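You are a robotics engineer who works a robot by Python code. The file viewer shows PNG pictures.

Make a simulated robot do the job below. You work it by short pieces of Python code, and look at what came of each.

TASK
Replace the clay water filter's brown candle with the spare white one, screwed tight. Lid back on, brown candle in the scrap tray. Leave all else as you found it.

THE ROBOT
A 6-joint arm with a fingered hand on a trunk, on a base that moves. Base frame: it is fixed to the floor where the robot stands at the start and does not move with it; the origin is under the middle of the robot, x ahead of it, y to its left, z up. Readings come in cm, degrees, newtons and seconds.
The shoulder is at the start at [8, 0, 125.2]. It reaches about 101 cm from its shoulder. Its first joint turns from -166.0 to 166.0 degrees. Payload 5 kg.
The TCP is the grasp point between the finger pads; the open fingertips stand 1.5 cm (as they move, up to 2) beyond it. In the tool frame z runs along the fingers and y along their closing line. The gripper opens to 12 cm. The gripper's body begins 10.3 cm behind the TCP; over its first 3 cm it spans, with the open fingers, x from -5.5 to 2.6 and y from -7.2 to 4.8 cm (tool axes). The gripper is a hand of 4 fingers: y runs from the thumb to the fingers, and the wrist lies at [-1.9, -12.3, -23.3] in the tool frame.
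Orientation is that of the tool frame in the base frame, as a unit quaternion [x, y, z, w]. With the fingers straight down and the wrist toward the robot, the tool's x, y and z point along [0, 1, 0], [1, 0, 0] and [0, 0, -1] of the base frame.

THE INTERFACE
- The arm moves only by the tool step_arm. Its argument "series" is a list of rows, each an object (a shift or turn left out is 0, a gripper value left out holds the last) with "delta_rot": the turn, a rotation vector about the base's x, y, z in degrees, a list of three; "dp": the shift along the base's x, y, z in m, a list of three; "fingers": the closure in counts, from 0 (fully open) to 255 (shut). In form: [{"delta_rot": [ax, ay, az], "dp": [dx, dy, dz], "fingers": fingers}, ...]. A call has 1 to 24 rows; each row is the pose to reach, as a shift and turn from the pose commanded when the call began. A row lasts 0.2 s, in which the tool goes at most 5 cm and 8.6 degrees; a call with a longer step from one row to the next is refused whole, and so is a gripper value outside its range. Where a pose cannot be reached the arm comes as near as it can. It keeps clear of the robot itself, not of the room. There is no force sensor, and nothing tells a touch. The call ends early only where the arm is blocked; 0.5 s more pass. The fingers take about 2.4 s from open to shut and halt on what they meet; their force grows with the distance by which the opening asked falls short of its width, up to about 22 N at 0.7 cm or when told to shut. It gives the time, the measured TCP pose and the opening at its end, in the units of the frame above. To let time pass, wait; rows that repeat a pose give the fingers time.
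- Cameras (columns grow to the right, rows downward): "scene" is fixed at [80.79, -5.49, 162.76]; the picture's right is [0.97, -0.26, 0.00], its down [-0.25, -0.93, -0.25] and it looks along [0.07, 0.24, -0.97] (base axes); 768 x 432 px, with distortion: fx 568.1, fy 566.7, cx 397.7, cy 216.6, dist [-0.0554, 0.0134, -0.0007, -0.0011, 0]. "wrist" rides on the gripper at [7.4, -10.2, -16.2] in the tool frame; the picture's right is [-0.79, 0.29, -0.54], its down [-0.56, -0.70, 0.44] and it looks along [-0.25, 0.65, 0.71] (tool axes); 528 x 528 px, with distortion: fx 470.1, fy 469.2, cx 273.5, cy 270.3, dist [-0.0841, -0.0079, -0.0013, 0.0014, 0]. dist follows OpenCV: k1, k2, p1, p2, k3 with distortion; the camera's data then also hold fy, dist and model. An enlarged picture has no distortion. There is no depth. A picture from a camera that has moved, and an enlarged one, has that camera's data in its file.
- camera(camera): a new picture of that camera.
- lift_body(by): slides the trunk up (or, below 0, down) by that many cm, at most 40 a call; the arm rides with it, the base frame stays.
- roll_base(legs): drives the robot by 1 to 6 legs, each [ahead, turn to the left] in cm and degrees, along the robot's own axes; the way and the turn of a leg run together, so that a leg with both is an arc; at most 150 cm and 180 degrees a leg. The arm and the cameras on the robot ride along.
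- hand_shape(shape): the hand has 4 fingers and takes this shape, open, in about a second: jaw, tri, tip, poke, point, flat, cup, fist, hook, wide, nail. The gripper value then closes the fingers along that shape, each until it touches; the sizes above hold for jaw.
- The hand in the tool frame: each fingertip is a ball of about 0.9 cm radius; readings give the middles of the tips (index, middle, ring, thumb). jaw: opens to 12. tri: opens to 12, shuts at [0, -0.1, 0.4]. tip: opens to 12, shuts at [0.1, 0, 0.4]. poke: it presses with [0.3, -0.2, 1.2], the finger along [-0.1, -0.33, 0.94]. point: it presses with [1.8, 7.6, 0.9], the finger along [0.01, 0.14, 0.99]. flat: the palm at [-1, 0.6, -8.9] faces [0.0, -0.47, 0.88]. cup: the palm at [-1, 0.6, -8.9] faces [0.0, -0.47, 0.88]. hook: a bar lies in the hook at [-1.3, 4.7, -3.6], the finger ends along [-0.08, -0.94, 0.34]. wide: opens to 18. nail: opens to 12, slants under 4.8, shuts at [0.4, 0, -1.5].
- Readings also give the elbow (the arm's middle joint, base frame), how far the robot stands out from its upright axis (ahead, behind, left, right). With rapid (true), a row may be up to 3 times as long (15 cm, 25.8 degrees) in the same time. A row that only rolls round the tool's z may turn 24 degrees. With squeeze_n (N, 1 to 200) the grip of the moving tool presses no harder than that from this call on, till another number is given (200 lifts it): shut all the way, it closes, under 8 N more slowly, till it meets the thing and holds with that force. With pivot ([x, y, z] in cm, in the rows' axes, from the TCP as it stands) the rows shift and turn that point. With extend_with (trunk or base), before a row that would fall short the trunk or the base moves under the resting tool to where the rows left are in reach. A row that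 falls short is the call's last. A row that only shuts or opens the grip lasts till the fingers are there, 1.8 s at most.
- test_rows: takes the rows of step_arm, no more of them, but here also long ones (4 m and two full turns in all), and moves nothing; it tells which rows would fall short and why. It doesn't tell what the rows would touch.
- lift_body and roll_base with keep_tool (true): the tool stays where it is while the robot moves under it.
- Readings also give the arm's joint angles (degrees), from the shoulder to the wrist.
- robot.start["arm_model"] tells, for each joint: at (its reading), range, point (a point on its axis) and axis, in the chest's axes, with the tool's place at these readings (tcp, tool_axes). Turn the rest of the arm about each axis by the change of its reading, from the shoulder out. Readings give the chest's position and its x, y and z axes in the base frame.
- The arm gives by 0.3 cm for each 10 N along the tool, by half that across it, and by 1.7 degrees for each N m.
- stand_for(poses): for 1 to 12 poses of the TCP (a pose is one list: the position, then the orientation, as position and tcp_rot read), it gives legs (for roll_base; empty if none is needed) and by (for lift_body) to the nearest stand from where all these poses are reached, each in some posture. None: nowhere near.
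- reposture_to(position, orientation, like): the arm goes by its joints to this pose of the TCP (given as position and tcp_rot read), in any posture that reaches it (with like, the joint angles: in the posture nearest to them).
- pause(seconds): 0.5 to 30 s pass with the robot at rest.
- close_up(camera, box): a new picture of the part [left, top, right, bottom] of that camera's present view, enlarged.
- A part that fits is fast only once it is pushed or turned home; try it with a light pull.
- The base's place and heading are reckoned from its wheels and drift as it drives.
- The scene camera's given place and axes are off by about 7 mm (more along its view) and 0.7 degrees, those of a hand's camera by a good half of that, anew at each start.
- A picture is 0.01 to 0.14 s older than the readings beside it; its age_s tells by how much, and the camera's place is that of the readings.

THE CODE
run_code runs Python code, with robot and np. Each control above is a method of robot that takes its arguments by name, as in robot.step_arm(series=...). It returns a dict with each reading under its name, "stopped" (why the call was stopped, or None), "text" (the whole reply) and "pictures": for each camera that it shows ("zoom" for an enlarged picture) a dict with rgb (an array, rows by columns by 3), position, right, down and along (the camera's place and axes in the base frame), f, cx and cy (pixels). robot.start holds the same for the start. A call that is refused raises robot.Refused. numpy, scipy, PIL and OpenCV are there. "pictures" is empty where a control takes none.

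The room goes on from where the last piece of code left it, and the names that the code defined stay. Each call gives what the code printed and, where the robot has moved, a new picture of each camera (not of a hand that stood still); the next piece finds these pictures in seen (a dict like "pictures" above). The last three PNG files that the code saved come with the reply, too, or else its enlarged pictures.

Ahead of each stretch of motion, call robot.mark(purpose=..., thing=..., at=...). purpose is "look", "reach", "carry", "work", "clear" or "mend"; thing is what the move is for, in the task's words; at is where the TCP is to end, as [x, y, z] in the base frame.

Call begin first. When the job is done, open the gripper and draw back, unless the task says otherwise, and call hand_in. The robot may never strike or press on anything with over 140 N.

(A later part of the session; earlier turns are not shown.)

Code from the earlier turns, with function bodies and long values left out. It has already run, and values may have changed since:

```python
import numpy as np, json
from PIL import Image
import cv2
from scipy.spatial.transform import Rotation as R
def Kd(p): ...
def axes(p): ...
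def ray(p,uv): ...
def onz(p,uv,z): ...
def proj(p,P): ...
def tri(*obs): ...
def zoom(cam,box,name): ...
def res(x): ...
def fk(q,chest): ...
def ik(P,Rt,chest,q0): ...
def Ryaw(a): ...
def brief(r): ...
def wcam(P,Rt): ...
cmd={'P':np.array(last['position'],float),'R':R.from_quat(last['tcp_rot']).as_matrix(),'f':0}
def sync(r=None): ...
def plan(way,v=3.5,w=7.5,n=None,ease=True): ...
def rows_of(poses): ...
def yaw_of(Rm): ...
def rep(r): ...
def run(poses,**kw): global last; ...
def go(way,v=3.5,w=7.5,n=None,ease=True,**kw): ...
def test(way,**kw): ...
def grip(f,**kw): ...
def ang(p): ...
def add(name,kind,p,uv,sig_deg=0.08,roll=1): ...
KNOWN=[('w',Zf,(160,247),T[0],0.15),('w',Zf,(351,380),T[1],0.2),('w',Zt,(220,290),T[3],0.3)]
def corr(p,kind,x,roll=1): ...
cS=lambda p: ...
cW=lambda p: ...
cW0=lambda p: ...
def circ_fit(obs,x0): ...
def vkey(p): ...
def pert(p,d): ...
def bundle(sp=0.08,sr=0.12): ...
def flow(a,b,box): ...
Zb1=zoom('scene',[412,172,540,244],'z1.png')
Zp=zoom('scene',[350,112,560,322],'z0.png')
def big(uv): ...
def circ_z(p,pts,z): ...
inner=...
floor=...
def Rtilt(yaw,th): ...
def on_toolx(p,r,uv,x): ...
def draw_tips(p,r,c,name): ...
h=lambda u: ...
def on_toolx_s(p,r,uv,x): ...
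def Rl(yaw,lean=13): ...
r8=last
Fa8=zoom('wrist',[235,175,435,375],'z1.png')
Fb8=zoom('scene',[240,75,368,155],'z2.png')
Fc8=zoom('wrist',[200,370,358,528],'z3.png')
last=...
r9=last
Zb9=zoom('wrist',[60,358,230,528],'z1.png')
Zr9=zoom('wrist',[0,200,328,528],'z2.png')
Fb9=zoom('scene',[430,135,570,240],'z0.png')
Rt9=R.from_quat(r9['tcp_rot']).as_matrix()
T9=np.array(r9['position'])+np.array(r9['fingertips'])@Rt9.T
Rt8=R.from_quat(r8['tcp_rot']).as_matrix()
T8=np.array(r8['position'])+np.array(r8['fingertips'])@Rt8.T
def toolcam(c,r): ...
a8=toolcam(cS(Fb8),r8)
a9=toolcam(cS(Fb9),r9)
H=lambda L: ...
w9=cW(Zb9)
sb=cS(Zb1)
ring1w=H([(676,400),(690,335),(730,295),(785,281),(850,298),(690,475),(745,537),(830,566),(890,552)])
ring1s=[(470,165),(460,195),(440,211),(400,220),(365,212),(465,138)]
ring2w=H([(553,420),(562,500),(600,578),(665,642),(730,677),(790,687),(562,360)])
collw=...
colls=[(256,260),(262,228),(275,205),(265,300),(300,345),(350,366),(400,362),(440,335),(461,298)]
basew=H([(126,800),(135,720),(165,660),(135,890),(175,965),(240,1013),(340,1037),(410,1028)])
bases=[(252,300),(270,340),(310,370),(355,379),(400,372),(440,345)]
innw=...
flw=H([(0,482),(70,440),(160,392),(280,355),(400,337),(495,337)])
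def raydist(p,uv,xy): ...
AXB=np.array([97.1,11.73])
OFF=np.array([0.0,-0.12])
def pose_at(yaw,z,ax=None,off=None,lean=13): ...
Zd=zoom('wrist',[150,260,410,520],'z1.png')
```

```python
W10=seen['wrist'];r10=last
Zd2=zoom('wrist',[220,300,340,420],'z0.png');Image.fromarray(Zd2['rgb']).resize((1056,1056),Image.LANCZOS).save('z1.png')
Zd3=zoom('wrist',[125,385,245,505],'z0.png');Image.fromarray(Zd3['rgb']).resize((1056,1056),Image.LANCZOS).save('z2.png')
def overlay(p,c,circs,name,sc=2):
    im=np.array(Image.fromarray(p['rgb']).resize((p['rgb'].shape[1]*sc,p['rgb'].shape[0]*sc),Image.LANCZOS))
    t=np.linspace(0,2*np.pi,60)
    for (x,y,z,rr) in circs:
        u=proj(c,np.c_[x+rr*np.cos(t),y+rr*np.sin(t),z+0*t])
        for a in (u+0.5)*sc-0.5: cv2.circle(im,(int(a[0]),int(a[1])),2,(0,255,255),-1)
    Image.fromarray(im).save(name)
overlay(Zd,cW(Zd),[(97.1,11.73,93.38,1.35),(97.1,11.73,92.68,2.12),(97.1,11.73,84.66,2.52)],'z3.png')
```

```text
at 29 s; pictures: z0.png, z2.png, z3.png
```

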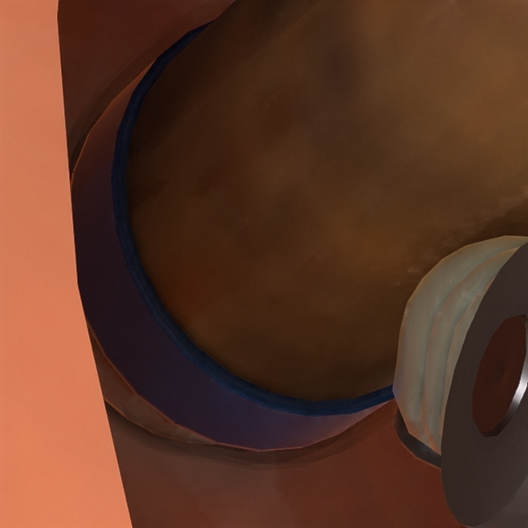

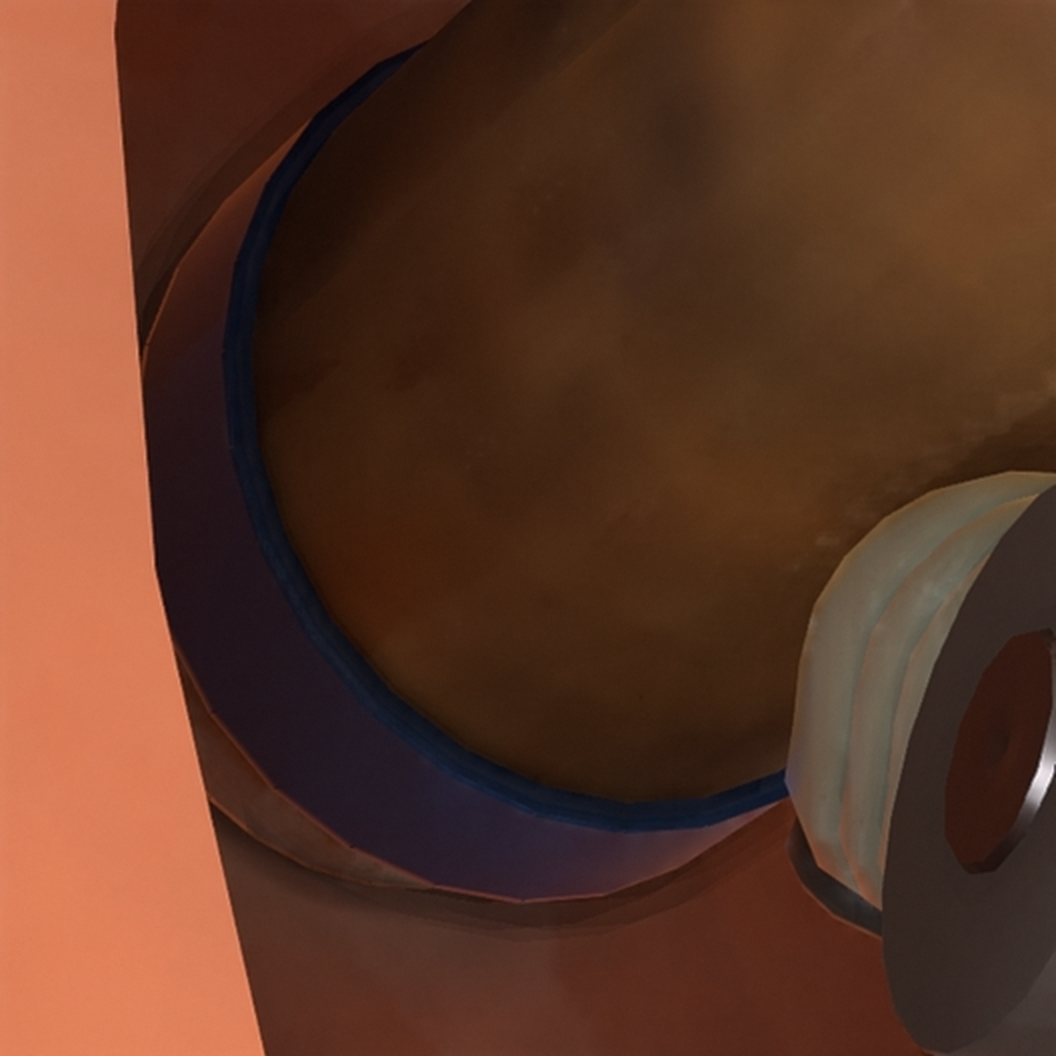

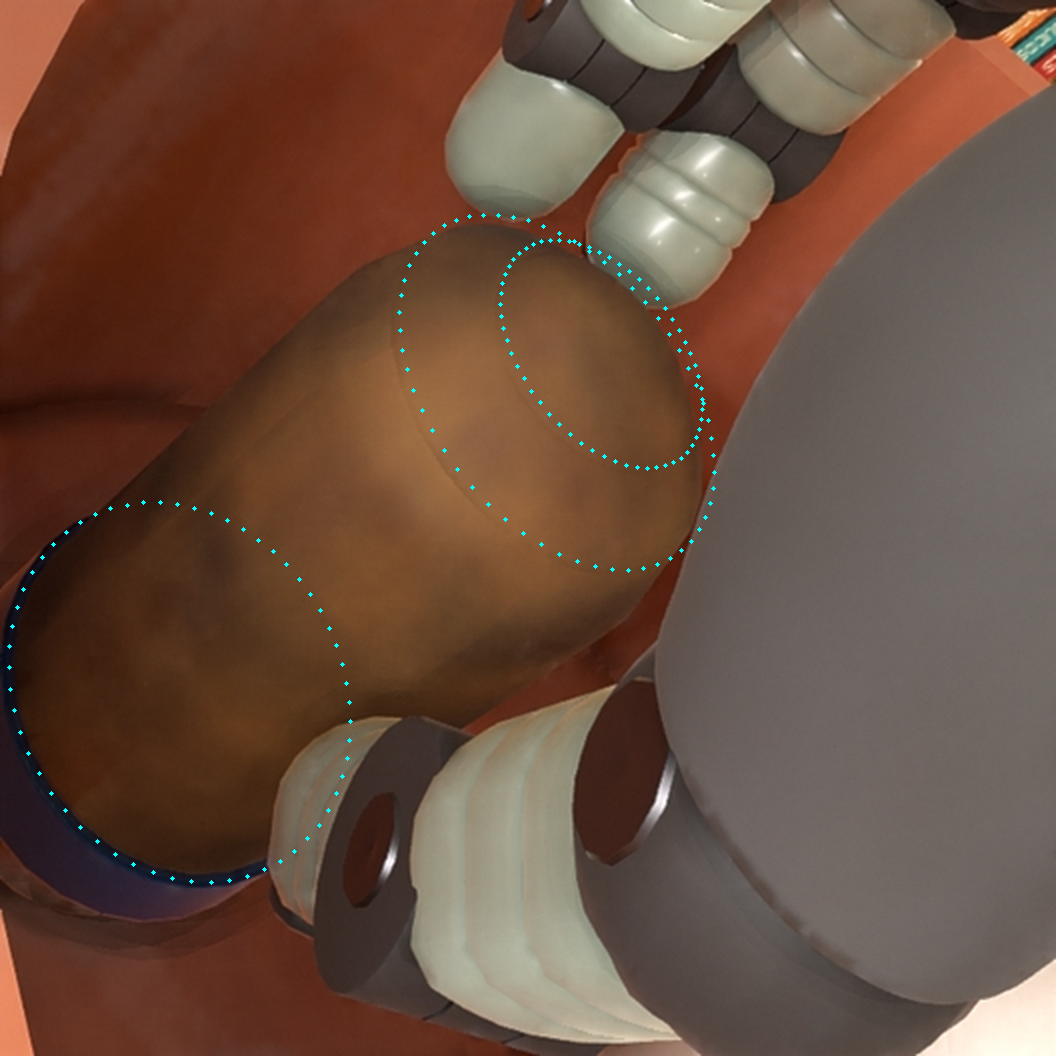

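```python
AXC=AXB+np.array([0.12,0.0])
r=run([pose_at(-60,91.85,ax=AXC)+(150,),pose_at(-60,91.85,ax=AXC)+(255,)][:1])if False else None
P,Rm=pose_at(-60,91.85,ax=AXC)
r=run([(P,Rm,140),(P,Rm,255)])
def tips_world(r):
    Rt=R.from_quat(r['tcp_rot']).as_matrix();return np.array(r['position'])+np.array(r['fingertips'])@Rt.T
def centre3(r):
    T=tips_world(r)[[0,1,3]];A=2*(T[1:,:2]-T[0,:2]);b=(T[1:,:2]**2).sum(1)-(T[0,:2]**2).sum()
    c=np.linalg.solve(A,b);return c,np.linalg.norm(T[0,:2]-c),T[:,2]
print(tips_world(r),centre3(r))
Zg1=zoom('wrist',[150,260,410,520],'z1.png')
```

```text
t 30.1 stop None pos [97.08, 11.77, 91.84] err [-0.08 -0.06 -0.01] roterr [-0.1   0.11 -0.15] yaw -60.1 gap 4.16 
   tips [[1.15, 2.89, 0.51], [-1.03, 2.8, 0.35], [-3.34, -0.84, -6.8], [-0.01, -3.14, 0.26]] q [-21.1, 64.2, 0.0, 35.1, -49.2, -89.2, 77.0] chest [11.08, -0.08, 124.42]
[[99.54  9.8  91.99]
 [97.58  8.82 92.13]
 [93.03 12.16 98.28]
 [95.58 14.37 90.88]] (array([97.29, 11.85]), np.float64(3.042636474567204), array([91.99, 92.13, 90.88]))
at 30 s; pictures: scene, wrist, z1.png
```

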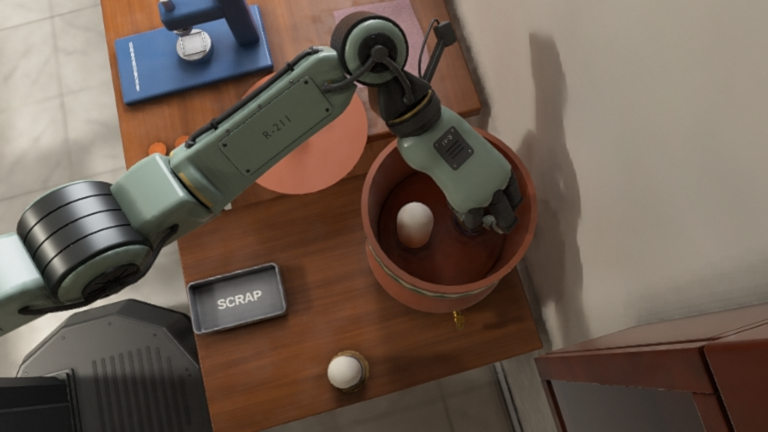

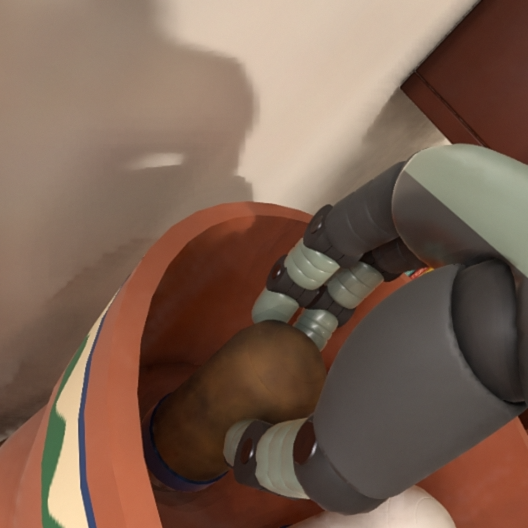

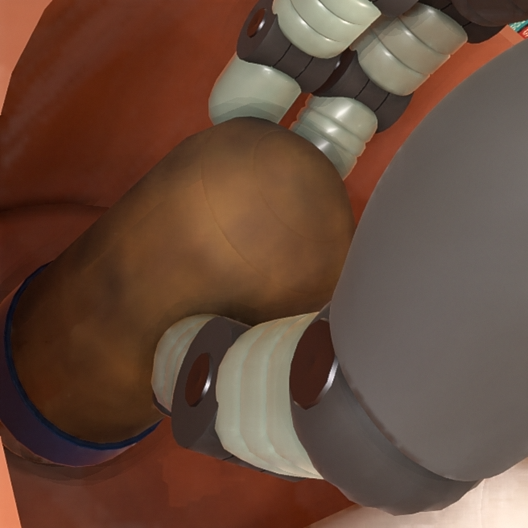

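```python
W11=seen['wrist'];r11=last
Zp0=robot.close_up(camera='scene',box=[395,270,523,342])['pictures']['zoom']
AXC=np.array([97.2,11.77])
def arc(a0,a1,z0,z1=None,f0=None,f1=None,w=7.0,ax=None,hump=0.0,lean=13):
    z1=z0 if z1 is None else z1;f0=cmd['f'] if f0 is None else f0;f1=f0 if f1 is None else f1
    n=int(np.ceil(abs(a1-a0)/w+1.8));ww=np.ones(n)
    if n>=4: ww[0]=ww[-1]=0.35;ww[1]=ww[-2]=0.75
    u=np.cumsum(ww)/ww.sum()
    return [pose_at(a0+(a1-a0)*t,z0+(z1-z0)*t+hump*np.sin(np.pi*t),ax=AXC if ax is None else ax,lean=lean)+(f0+(f1-f0)*t,) for t in u]
robot.mark(purpose='work',thing='brown candle',at=[97.1,11.7,91.9])
r=run(arc(-60,-15,91.85,w=6))
print(centre3(r))
Zg2=zoom('wrist',[150,260,410,520],'z1.png')
Zp1=zoom('scene',[395,270,523,342],'z2.png');print('tap shift',flow(Zp0,Zp1,(340,230,440,360)))
Zq=zoom('scene',[400,150,570,260],'z3.png')
```

```text
t 32.6 stop None pos [97.07, 11.86, 91.91] err [-0.01  0.06  0.06] roterr [ 0.13 -0.04  0.21] yaw -14.8 gap 3.8 
   tips [[1.17, 2.72, 0.53], [-1.11, 2.9, 0.56], [-3.35, -0.49, -7.82], [-0.21, -3.02, 0.29]] q [-13.4, 44.3, 0.0, 76.1, -21.9, -75.0, 24.8] chest [11.03, -0.11, 124.42]
(array([97.13, 11.65]), np.float64(2.9871189975697785), array([92.01, 92.01, 90.95]))
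tap shift (0, 0, 0.51)
at 33 s; pictures: scene, wrist, z1.png, z2.png, z3.png
```

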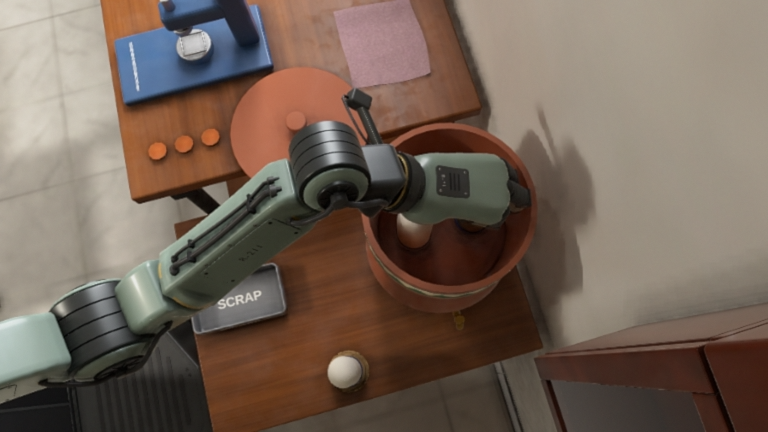

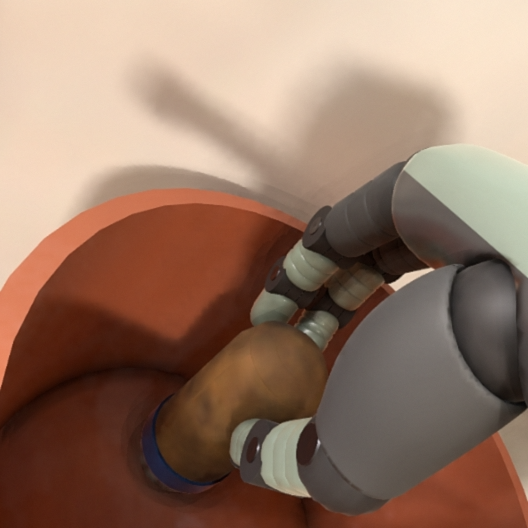

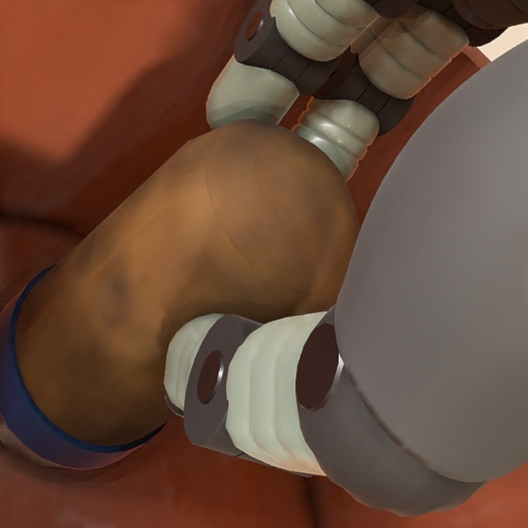

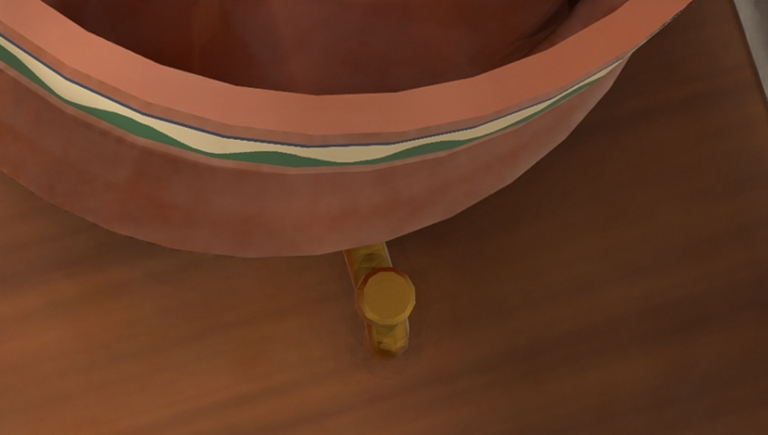

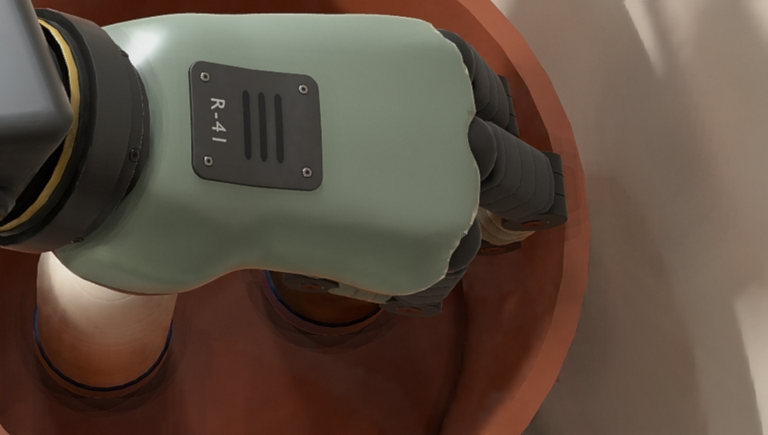

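```python
r=run(arc(-15,52,91.85,91.95))
print(centre3(r))
Zg3=zoom('wrist',[150,260,410,520],'z1.png')
Zp1=zoom('scene',[395,270,523,342],'z2.png');print('tap shift',flow(Zp0,Zp1,(340,230,440,360)))
Zc3b=zoom('wrist',[115,385,245,515],'z3.png')
```

```text
t 35.3 stop None pos [97.21, 11.44, 92.0] err [ 0.08 -0.24  0.05] roterr [ 0.08 -0.43  0.15] yaw 52.2 gap 3.88 
   tips [[1.11, 2.82, 0.5], [-1.19, 2.68, 0.37], [-3.35, -0.49, -7.82], [-0.01, -3.05, 0.39]] q [2.4, 55.1, 0.0, 54.3, 39.7, -77.9, -52.1] chest [11.05, -0.08, 124.4]
(array([97.13, 11.59]), np.float64(2.9503983090341537), array([92.16, 92.26, 90.92]))
tap shift (10, 25, 0.18)
at 35 s; pictures: scene, wrist, z1.png, z2.png, z3.png
```

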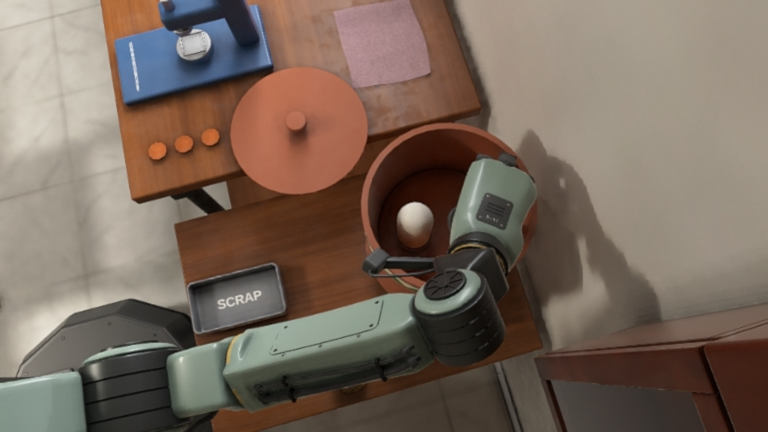

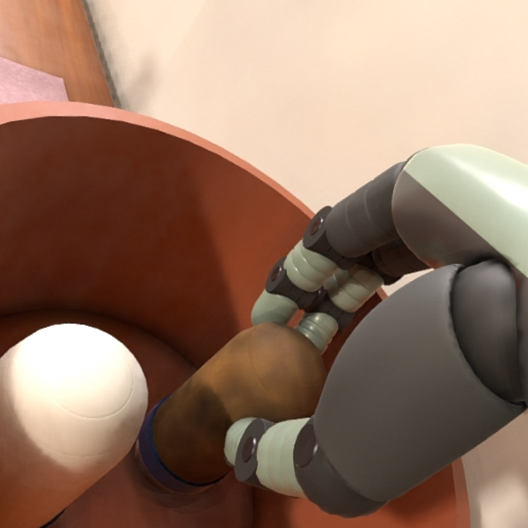

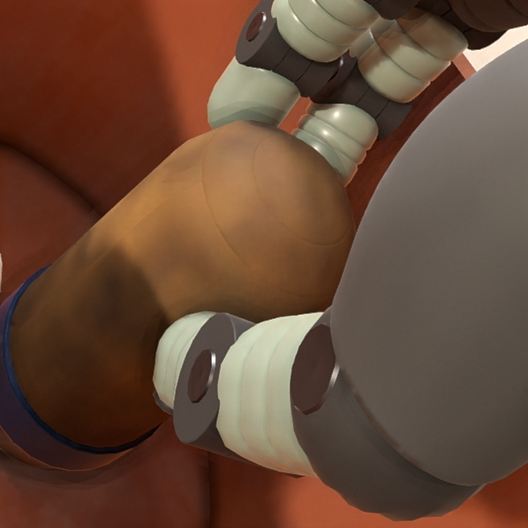

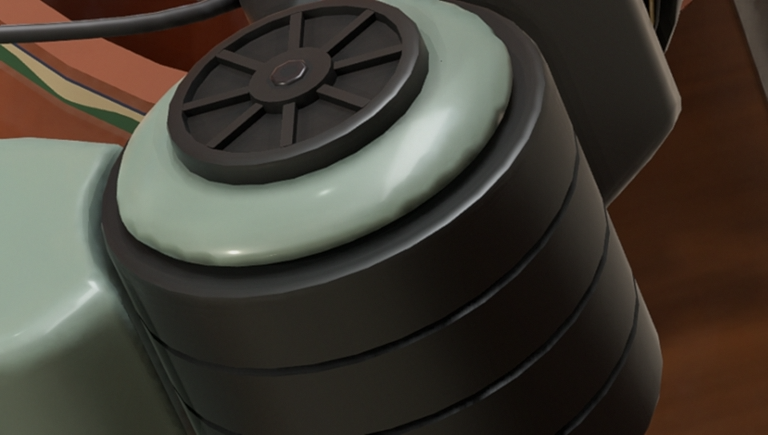

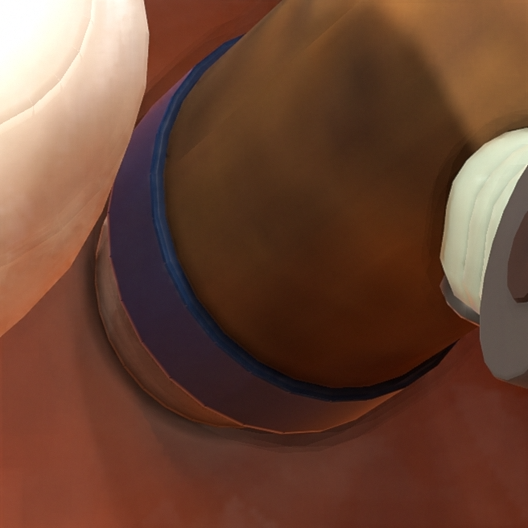

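```python
AXC=np.array([97.15,11.73]);FO=135
def back(a0,a1,z0,z1,w=8.0):
    n=int(np.ceil(abs(a1-a0)/w+2.4));ww=np.ones(n);ww[0]=ww[-1]=0.15;ww[1]=ww[-2]=0.65
    u=np.cumsum(ww)/ww.sum();out=[]
    for i,t in enumerate(u):
        k=min(1,(i+1)/3.0,(n-1-i)/3.0);hh=np.sin(k*np.pi/2)
        out.append(pose_at(a0+(a1-a0)*t,z0+(z1-z0)*t+2.6*hh,ax=AXC+np.array([-0.25*hh,0]))+(FO,))
    return out
ps=back(52,-66,91.95,91.9)
print(robot.test_rows(series=rows_of(ps))['text'])
r=grip(FO)
r=run(ps)
Zh1=zoom('wrist',[150,260,410,520],'z1.png')
overlay(Zh1,cW(Zh1),[(97.1,11.73,93.38,1.35),(97.1,11.73,92.68,2.12),(97.1,11.73,84.66,2.52)],'z1.png')
Zp1=zoom('scene',[395,270,523,342],'z2.png');print('tap shift',flow(Zp0,Zp1,(340,230,440,360)))
```

```text
every row is in reach
fingertips at the last pose, as now bent (base frame): [[99.2, 9.7, 92.0], [97.1, 8.8, 92.1], [93.1, 12.5, 99.3], [95.8, 14.5, 90.8]]
t 36.8 stop None pos [97.03, 11.63, 91.88] err [-0.1  -0.05 -0.07] roterr [ 0.18 -0.19 -0.08] yaw 51.9 gap 5.7 
   tips [[1.11, 3.7, 0.52], [-1.21, 3.86, 0.55], [-3.27, -0.83, -6.59], [0.02, -3.93, 0.33]] q [2.4, 54.9, 0.0, 54.5, 39.8, -77.9, -51.9] chest [11.07, 0.03, 124.33]
t 41.4 stop None pos [96.96, 11.72, 91.89] err [-0.14 -0.12 -0.01] roterr [-0.26 -0.09  0.18] yaw -65.8 gap 5.7 
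   tips [[1.11, 3.7, 0.52], [-1.21, 3.86, 0.55], [-3.32, -0.94, -6.51], [0.02, -3.93, 0.33]] q [-21.4, 76.4, 0.0, 8.2, -50.6, -84.2, 92.3] chest [11.12, 0.06, 124.7]
tap shift (0, 0, 1.0)
at 41 s; pictures: scene, wrist, z1.png, z2.png
```

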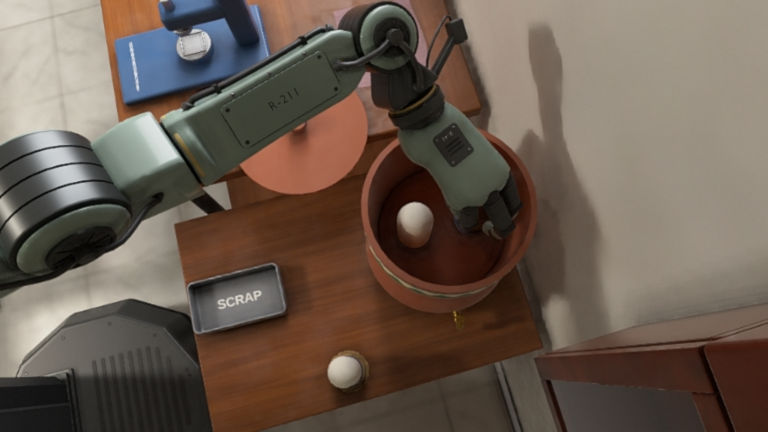

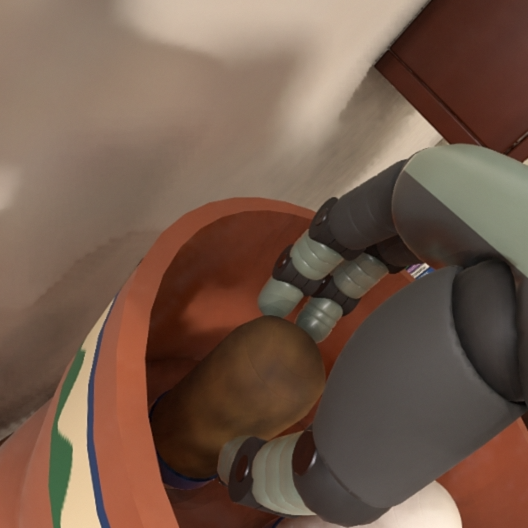

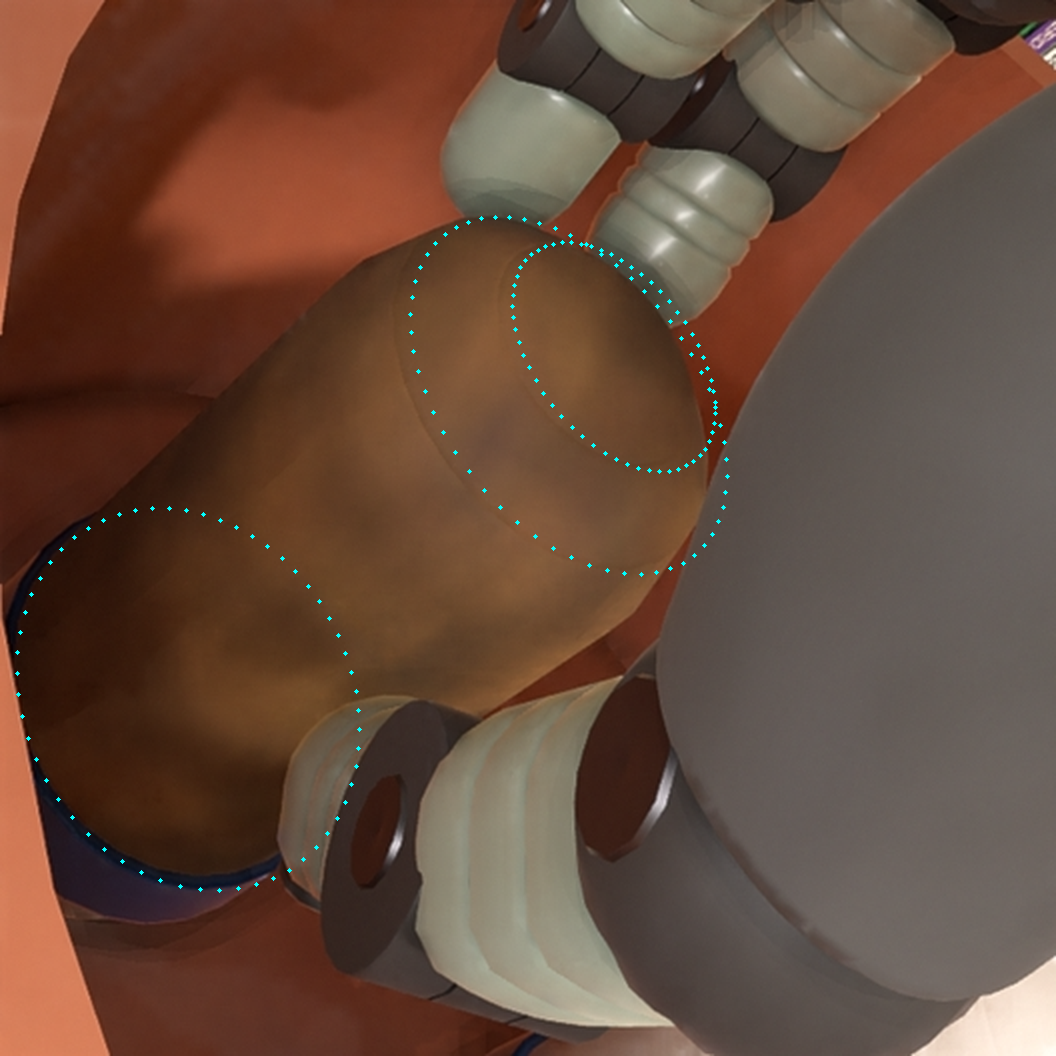

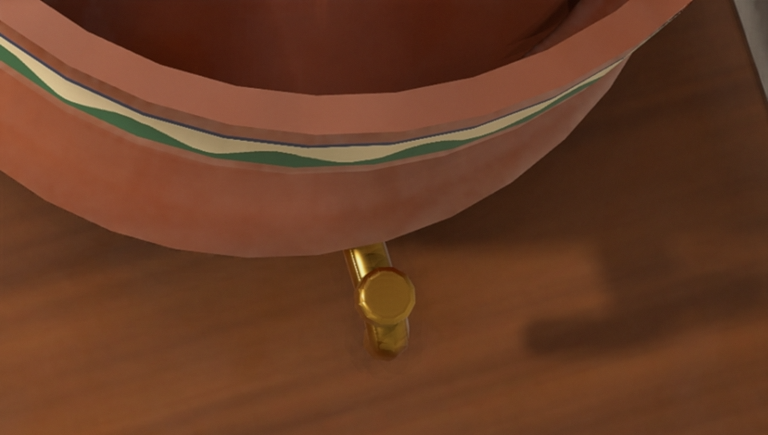

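```python
r=grip(255);print(centre3(r))
Za2=zoom('wrist',[150,260,410,520],'z1.png')
r=run(arc(-66,56,91.9,92.0));print(centre3(r))
Zb2_=zoom('wrist',[150,260,410,520],'z2.png')
Zc4=zoom('wrist',[115,385,245,515],'z3.png')
```

```text
t 43.1 stop None pos [96.84, 11.66, 91.9] err [-0.26 -0.18  0.  ] roterr [-0.28  0.02  0.17] yaw -65.8 gap 3.83 
   tips [[1.1, 2.85, 0.51], [-1.12, 2.74, 0.49], [-3.36, -0.78, -7.17], [0.03, -3.03, 0.29]] q [-21.4, 76.4, 0.0, 8.2, -50.4, -84.2, 92.2] chest [11.09, 0.03, 124.7]
(array([96.99, 11.64]), np.float64(2.969569999216051), array([92.05, 92.05, 90.92]))
t 47.6 stop None pos [97.34, 11.36, 91.91] err [ 0.26 -0.27 -0.09] roterr [-0.2  -0.16 -0.09] yaw 56.0 gap 3.8 
   tips [[1.1, 2.85, 0.51], [-1.26, 2.57, 0.48], [-3.3, -0.51, -7.71], [0.03, -3.03, 0.29]] q [2.9, 57.8, 0.0, 48.8, 41.9, -78.8, -57.1] chest [11.36, -0.05, 124.52]
(array([97.18, 11.55]), np.float64(2.958042577378325), array([92.05, 92.02, 90.95]))
at 48 s; pictures: scene, wrist, z1.png, z2.png, z3.png
```

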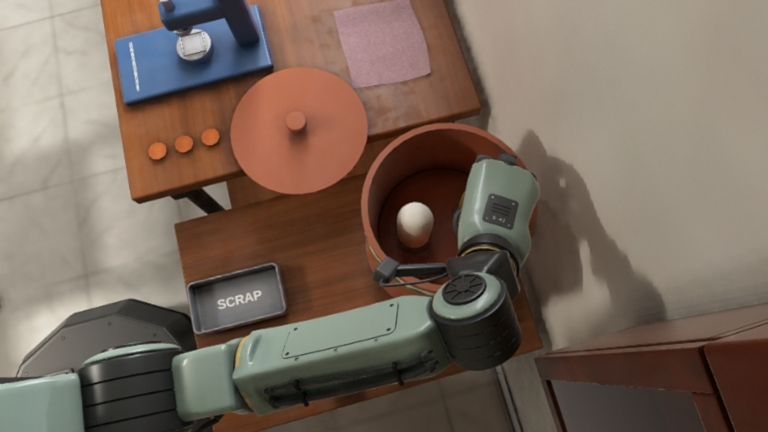

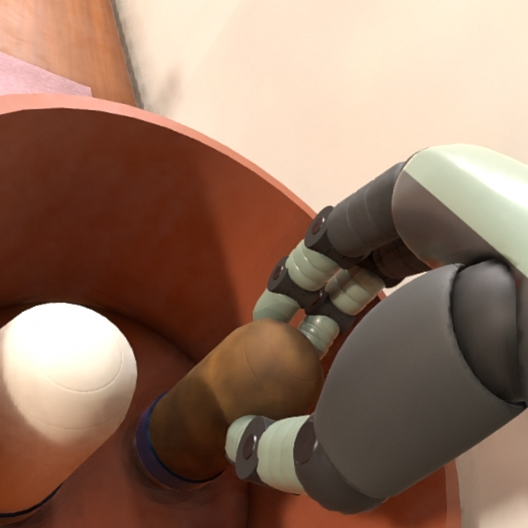

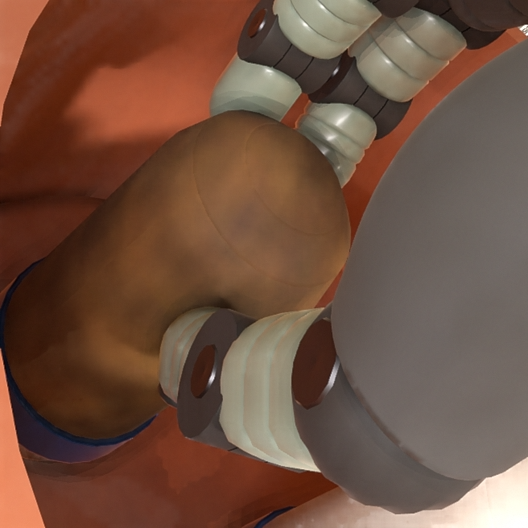

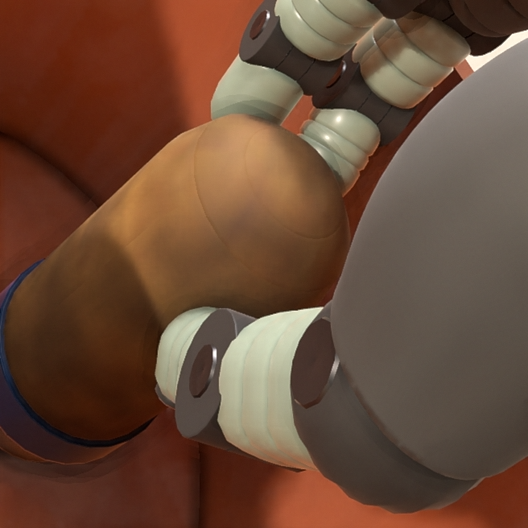

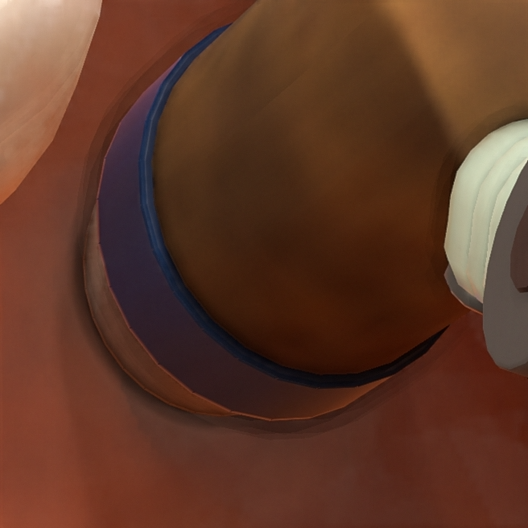

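```python
AXC=np.array([97.15,11.67]);OFF=np.array([-0.08,-0.1])
r=grip(FO)
r=run(back(56,-62,92.0,91.9))
r=grip(255);print(centre3(r))
Za3=zoom('wrist',[150,260,410,520],'z1.png')
r=run(arc(-62,56,91.9,92.05));print(centre3(r))
Zb3_=zoom('wrist',[150,260,410,520],'z2.png')
Zc5=zoom('wrist',[115,385,245,515],'z3.png')
```

```text
t 49.0 stop None pos [97.01, 11.54, 92.05] err [-0.07 -0.09  0.05] roterr [-0.01  0.11  0.2 ] yaw 56.2 gap 5.7 
   tips [[1.12, 3.64, 0.45], [-1.12, 3.73, 0.39], [-3.28, -0.73, -6.78], [0.08, -3.87, 0.29]] q [2.9, 57.6, 0.0, 48.9, 42.2, -78.9, -57.1] chest [11.11, -0.01, 124.5]
t 53.0 stop None pos [96.94, 11.58, 91.79] err [-0.09 -0.14 -0.11] roterr [-0.28  0.1   0.05] yaw -61.9 gap 5.7 
   tips [[1.12, 3.64, 0.45], [-1.12, 3.73, 0.39], [-3.31, -0.96, -6.54], [0.04, -3.92, 0.34]] q [-21.1, 65.5, 0.0, 31.7, -49.7, -89.3, 79.7] chest [11.12, 0.01, 124.5]
t 54.3 stop None pos [96.95, 11.54, 91.81] err [-0.08 -0.18 -0.09] roterr [-0.28  0.1   0.05] yaw -61.9 gap 4.23 
   tips [[1.1, 2.97, 0.37], [-1.07, 2.7, 0.43], [-3.3, -0.82, -6.63], [-0.05, -3.19, 0.26]] q [-21.1, 65.4, 0.0, 32.0, -49.7, -89.3, 79.5] chest [11.12, -0.01, 124.5]
(array([97.25, 11.7 ]), np.float64(3.0715635604744396), array([92.12, 92.01, 90.83]))
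t 58.5 stop None pos [97.41, 11.46, 91.93] err [ 0.25 -0.08 -0.12] roterr [ 0.03 -0.6  -0.01] yaw 56.1 gap 3.75 
   tips [[1.16, 2.78, 0.53], [-1.36, 2.58, 0.57], [-3.29, -0.56, -7.85], [-0.24, -2.99, 0.39]] q [2.9, 57.4, 0.0, 49.3, 42.1, -78.5, -57.4] chest [11.18, -0.08, 124.52]
(array([97.38, 11.59]), np.float64(2.9335435269664374), array([92.05, 91.98, 90.86]))
at 59 s; pictures: scene, wrist, z1.png, z2.png, z3.png
```

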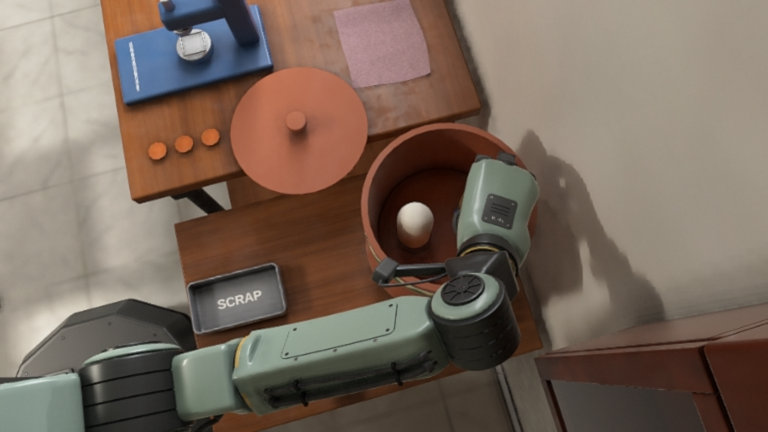

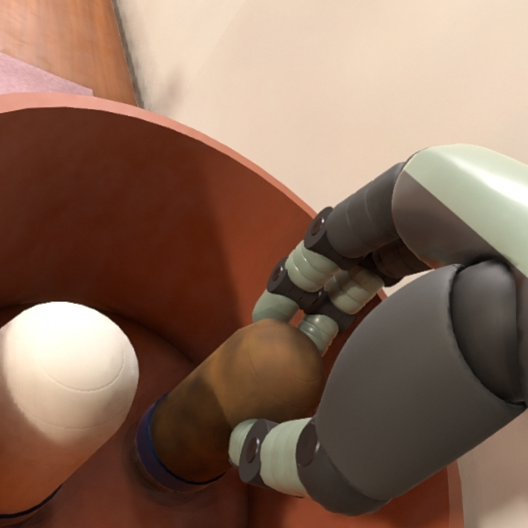

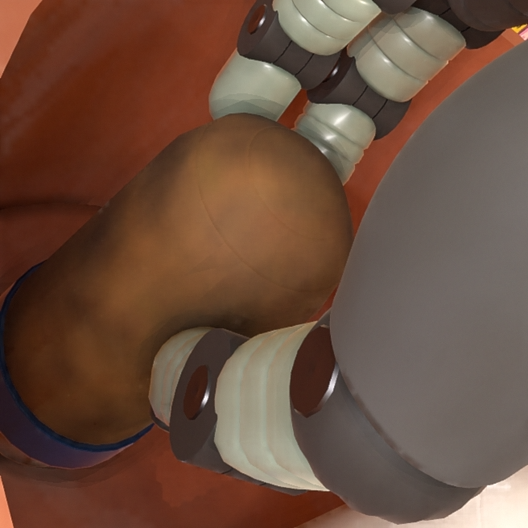

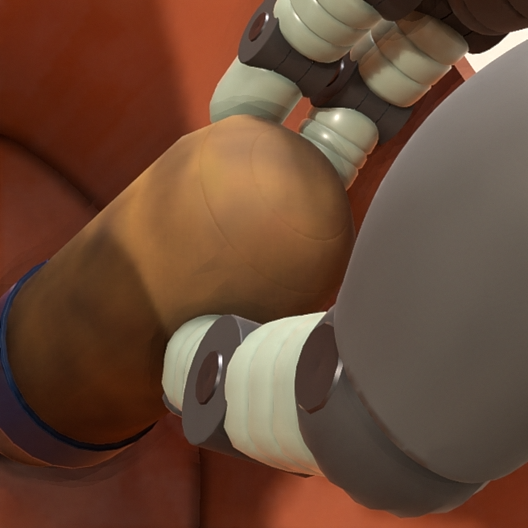

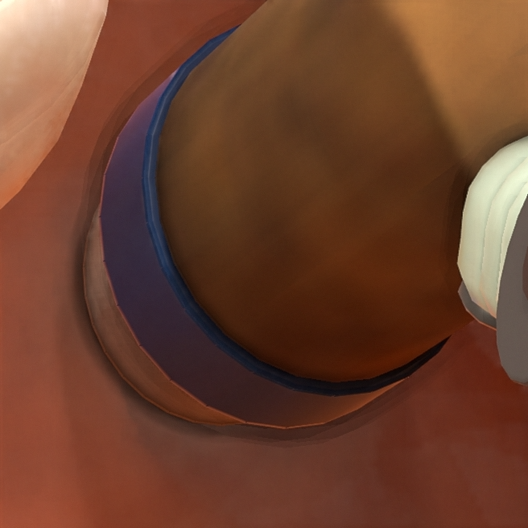

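```python
r_pre=last
r=run([pose_at(56,92.3,ax=AXC)+(255,),pose_at(56,92.6,ax=AXC)+(255,)]);print(centre3(r))
Zb4_=zoom('wrist',[150,260,410,520],'z2.png')
Zc6=zoom('wrist',[115,385,245,515],'z3.png')
```

```text
t 59.1 stop None pos [97.42, 11.46, 91.98] err [ 0.26 -0.08 -0.62] roterr [-0.12 -0.31  0.01] yaw 56.1 gap 3.72 
   tips [[1.16, 2.78, 0.53], [-1.36, 2.58, 0.57], [-3.29, -0.56, -7.85], [-0.2, -3.1, 0.31]] q [2.9, 57.5, 0.0, 49.4, 42.0, -78.8, -57.1] chest [11.27, -0.01, 124.43]
(array([97.35, 11.54]), np.float64(2.993626225965623), array([92.09, 92.02, 90.98]))
at 59 s; pictures: scene, wrist, z2.png, z3.png
```

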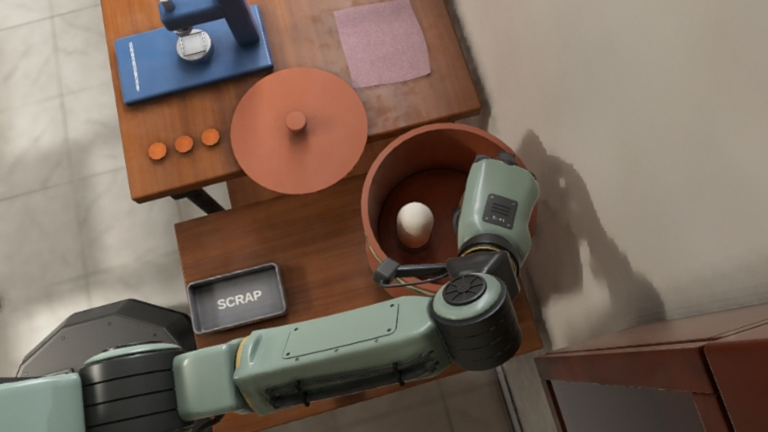

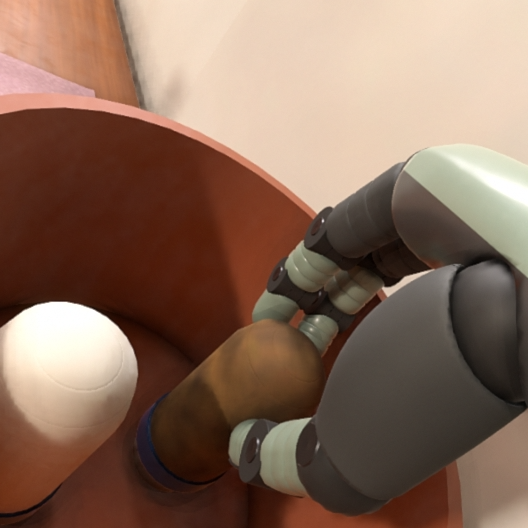

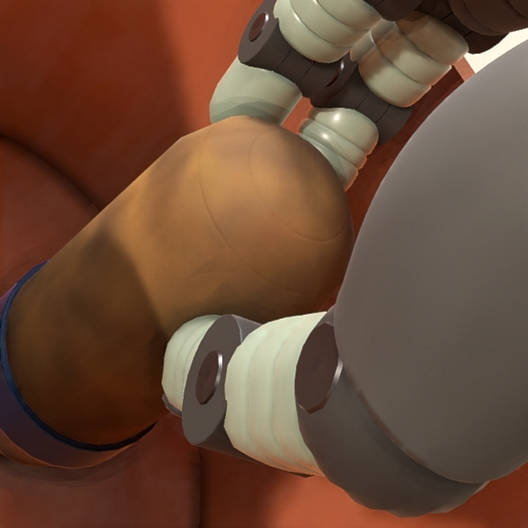

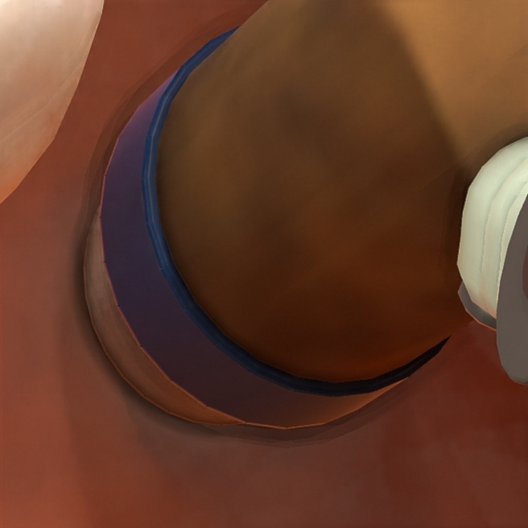

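```python
r=run([pose_at(56,92.1,ax=AXC)+(255,),pose_at(56,92.1,ax=AXC)+(FO,)])
r=run(back(56,-62,92.1,91.95))
r=grip(255);print(centre3(r))
Za4=zoom('wrist',[150,260,410,520],'z1.png')
r=run(arc(-62,56,91.95,92.45));print(centre3(r))
Zb5_=zoom('wrist',[150,260,410,520],'z2.png')
Zc7=zoom('wrist',[115,385,245,515],'z3.png')
```

```text
t 60.7 stop None pos [96.92, 11.32, 92.05] err [-0.24 -0.22 -0.05] roterr [-0.12 -0.31  0.01] yaw 56.1 gap 5.64 
   tips [[1.13, 3.71, 0.53], [-1.11, 3.81, 0.56], [-3.25, -0.73, -6.76], [0.03, -3.87, 0.25]] q [2.9, 57.3, 0.0, 49.8, 42.1, -79.0, -56.9] chest [11.11, 0.07, 124.59]
t 64.8 stop None pos [97.05, 11.83, 92.07] err [0.02 0.11 0.12] roterr [-0.08 -0.21 -0.02] yaw -62.1 gap 5.7 
   tips [[1.13, 3.71, 0.53], [-1.11, 3.81, 0.56], [-3.22, -0.83, -6.65], [0.03, -3.87, 0.25]] q [-21.1, 65.5, 0.0, 32.1, -49.5, -89.4, 79.7] chest [11.11, 0.08, 124.59]
t 66.1 stop None pos [97.05, 11.8, 92.06] err [0.02 0.08 0.11] roterr [-0.   -0.06  0.08] yaw -61.9 gap 4.02 
   tips [[1.14, 2.77, 0.48], [-1.07, 2.72, 0.4], [-3.29, -0.8, -6.88], [-0.03, -3.1, 0.28]] q [-21.0, 65.5, 0.0, 32.3, -49.4, -89.4, 79.5] chest [11.11, 0.07, 124.59]
(array([97.16, 11.84]), np.float64(2.9742573689804974), array([92.22, 92.28, 91.09]))
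t 70.4 stop None pos [97.4, 11.44, 92.11] err [ 0.24 -0.1  -0.34] roterr [-0.28  0.04  0.54] yaw 56.6 gap 3.6 
   tips [[1.14, 2.77, 0.48], [-1.13, 2.63, 0.35], [-3.25, -0.51, -7.74], [-0.03, -3.1, 0.28]] q [2.9, 58.0, 0.0, 48.5, 42.1, -78.9, -57.5] chest [11.17, -0.07, 124.59]
(array([97.23, 11.55]), np.float64(2.965281536657123), array([92.25, 92.35, 91.15]))
at 70 s; pictures: scene, wrist, z1.png, z2.png, z3.png
```

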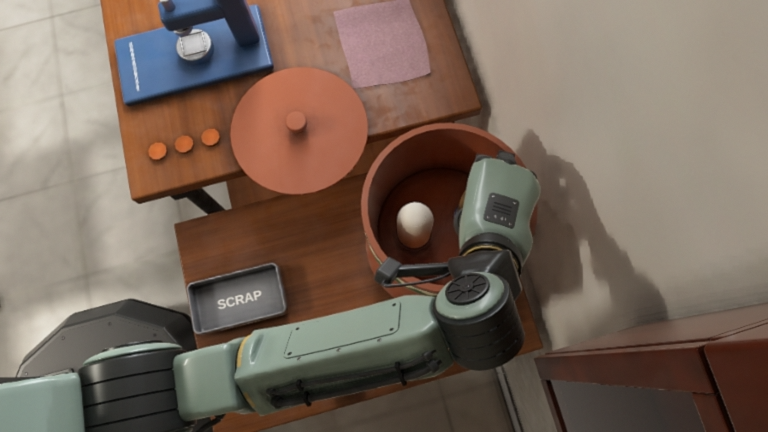

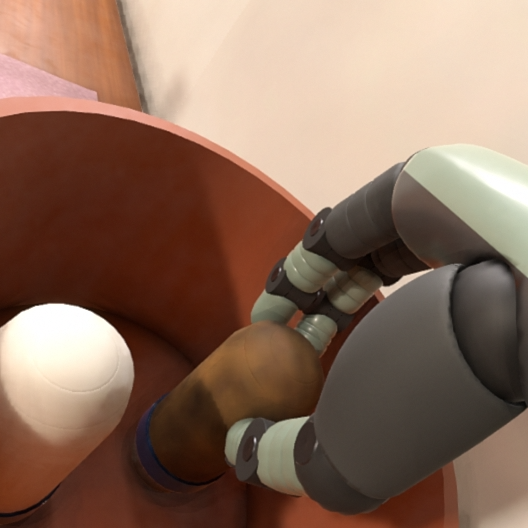

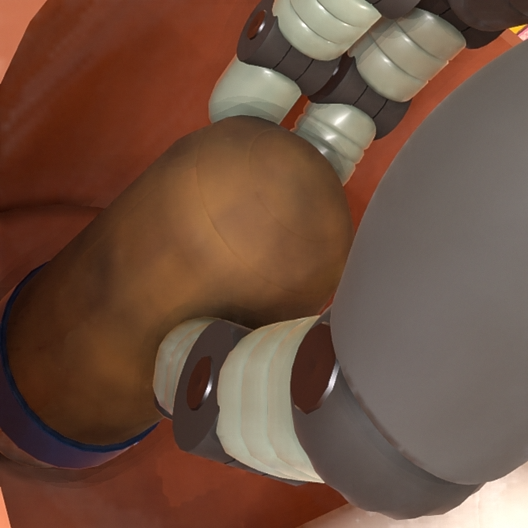

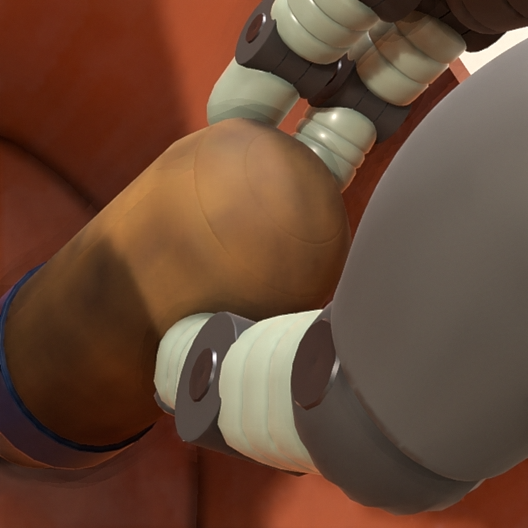

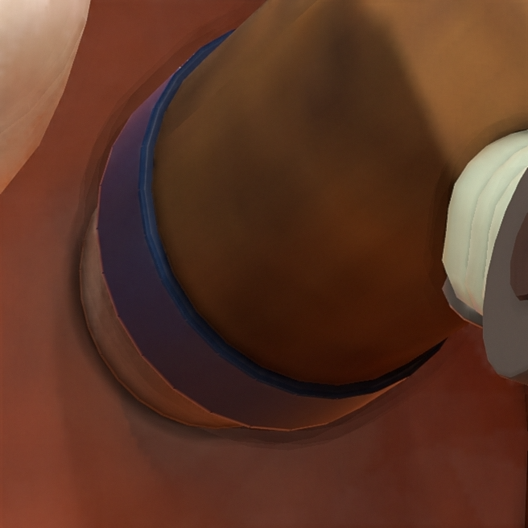

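```python
def unscrew_stroke(z0=91.95,z1=92.5):
    r=run([pose_at(56,92.15,ax=AXC)+(255,),pose_at(56,92.15,ax=AXC)+(FO,)])
    r=run(back(56,-62,92.15,z0))
    r=grip(255);print(centre3(r))
    a=zoom('wrist',[150,260,410,520],'z1.png');ra=last
    r=run(arc(-62,56,z0,z1));print(centre3(r))
    b=zoom('wrist',[150,260,410,520],'z2.png')
    c=zoom('wrist',[115,385,245,515],'z3.png')
    return a,b,c,ra,last
st5=unscrew_stroke()
```

```text
t 72.0 stop None pos [97.12, 11.64, 92.14] err [-0.04  0.1  -0.01] roterr [-0.02  0.09  0.42] yaw 56.4 gap 5.61 
   tips [[1.02, 3.68, 0.46], [-1.14, 3.75, 0.52], [-3.33, -0.88, -6.73], [0.0, -3.92, 0.38]] q [2.9, 58.0, 0.0, 48.4, 42.2, -79.0, -57.4] chest [11.18, -0.01, 124.53]
t 76.2 stop None pos [96.95, 11.78, 91.89] err [-0.08  0.06 -0.06] roterr [-0.09 -0.19  0.2 ] yaw -61.8 gap 5.61 
   tips [[1.02, 3.68, 0.46], [-1.14, 3.75, 0.52], [-3.32, -0.86, -6.46], [0.0, -3.92, 0.38]] q [-21.2, 65.3, 0.0, 32.5, -49.6, -89.4, 79.5] chest [11.16, -0.0, 124.53]
t 77.7 stop None pos [96.93, 11.7, 91.85] err [-0.1  -0.02 -0.1 ] roterr [-0.01 -0.05  0.19] yaw -61.8 gap 3.99 
   tips [[1.23, 2.9, 0.5], [-1.05, 2.7, 0.39], [-3.32, -0.83, -7.09], [-0.02, -3.01, 0.23]] q [-21.1, 65.4, 0.0, 32.3, -49.5, -89.3, 79.6] chest [11.18, -0.02, 124.53]
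(array([97.28, 11.79]), np.float64(2.9866885880709244), array([92.02, 92.08, 90.95]))
t 81.8 stop None pos [97.39, 11.54, 92.01] err [ 0.23 -0.   -0.49] roterr [-0.09 -0.21  0.02] yaw 56.1 gap 3.8 
   tips [[1.18, 2.75, 0.48], [-1.05, 2.7, 0.39], [-3.32, -0.55, -7.79], [0.04, -3.18, 0.27]] q [2.9, 57.5, 0.0, 49.5, 42.1, -78.9, -57.0] chest [11.35, -0.12, 124.48]
(array([97.24, 11.6 ]), np.float64(3.0041376880097364), array([92.16, 92.24, 91.03]))
at 82 s; pictures: scene, wrist, z1.png, z2.png, z3.png
```

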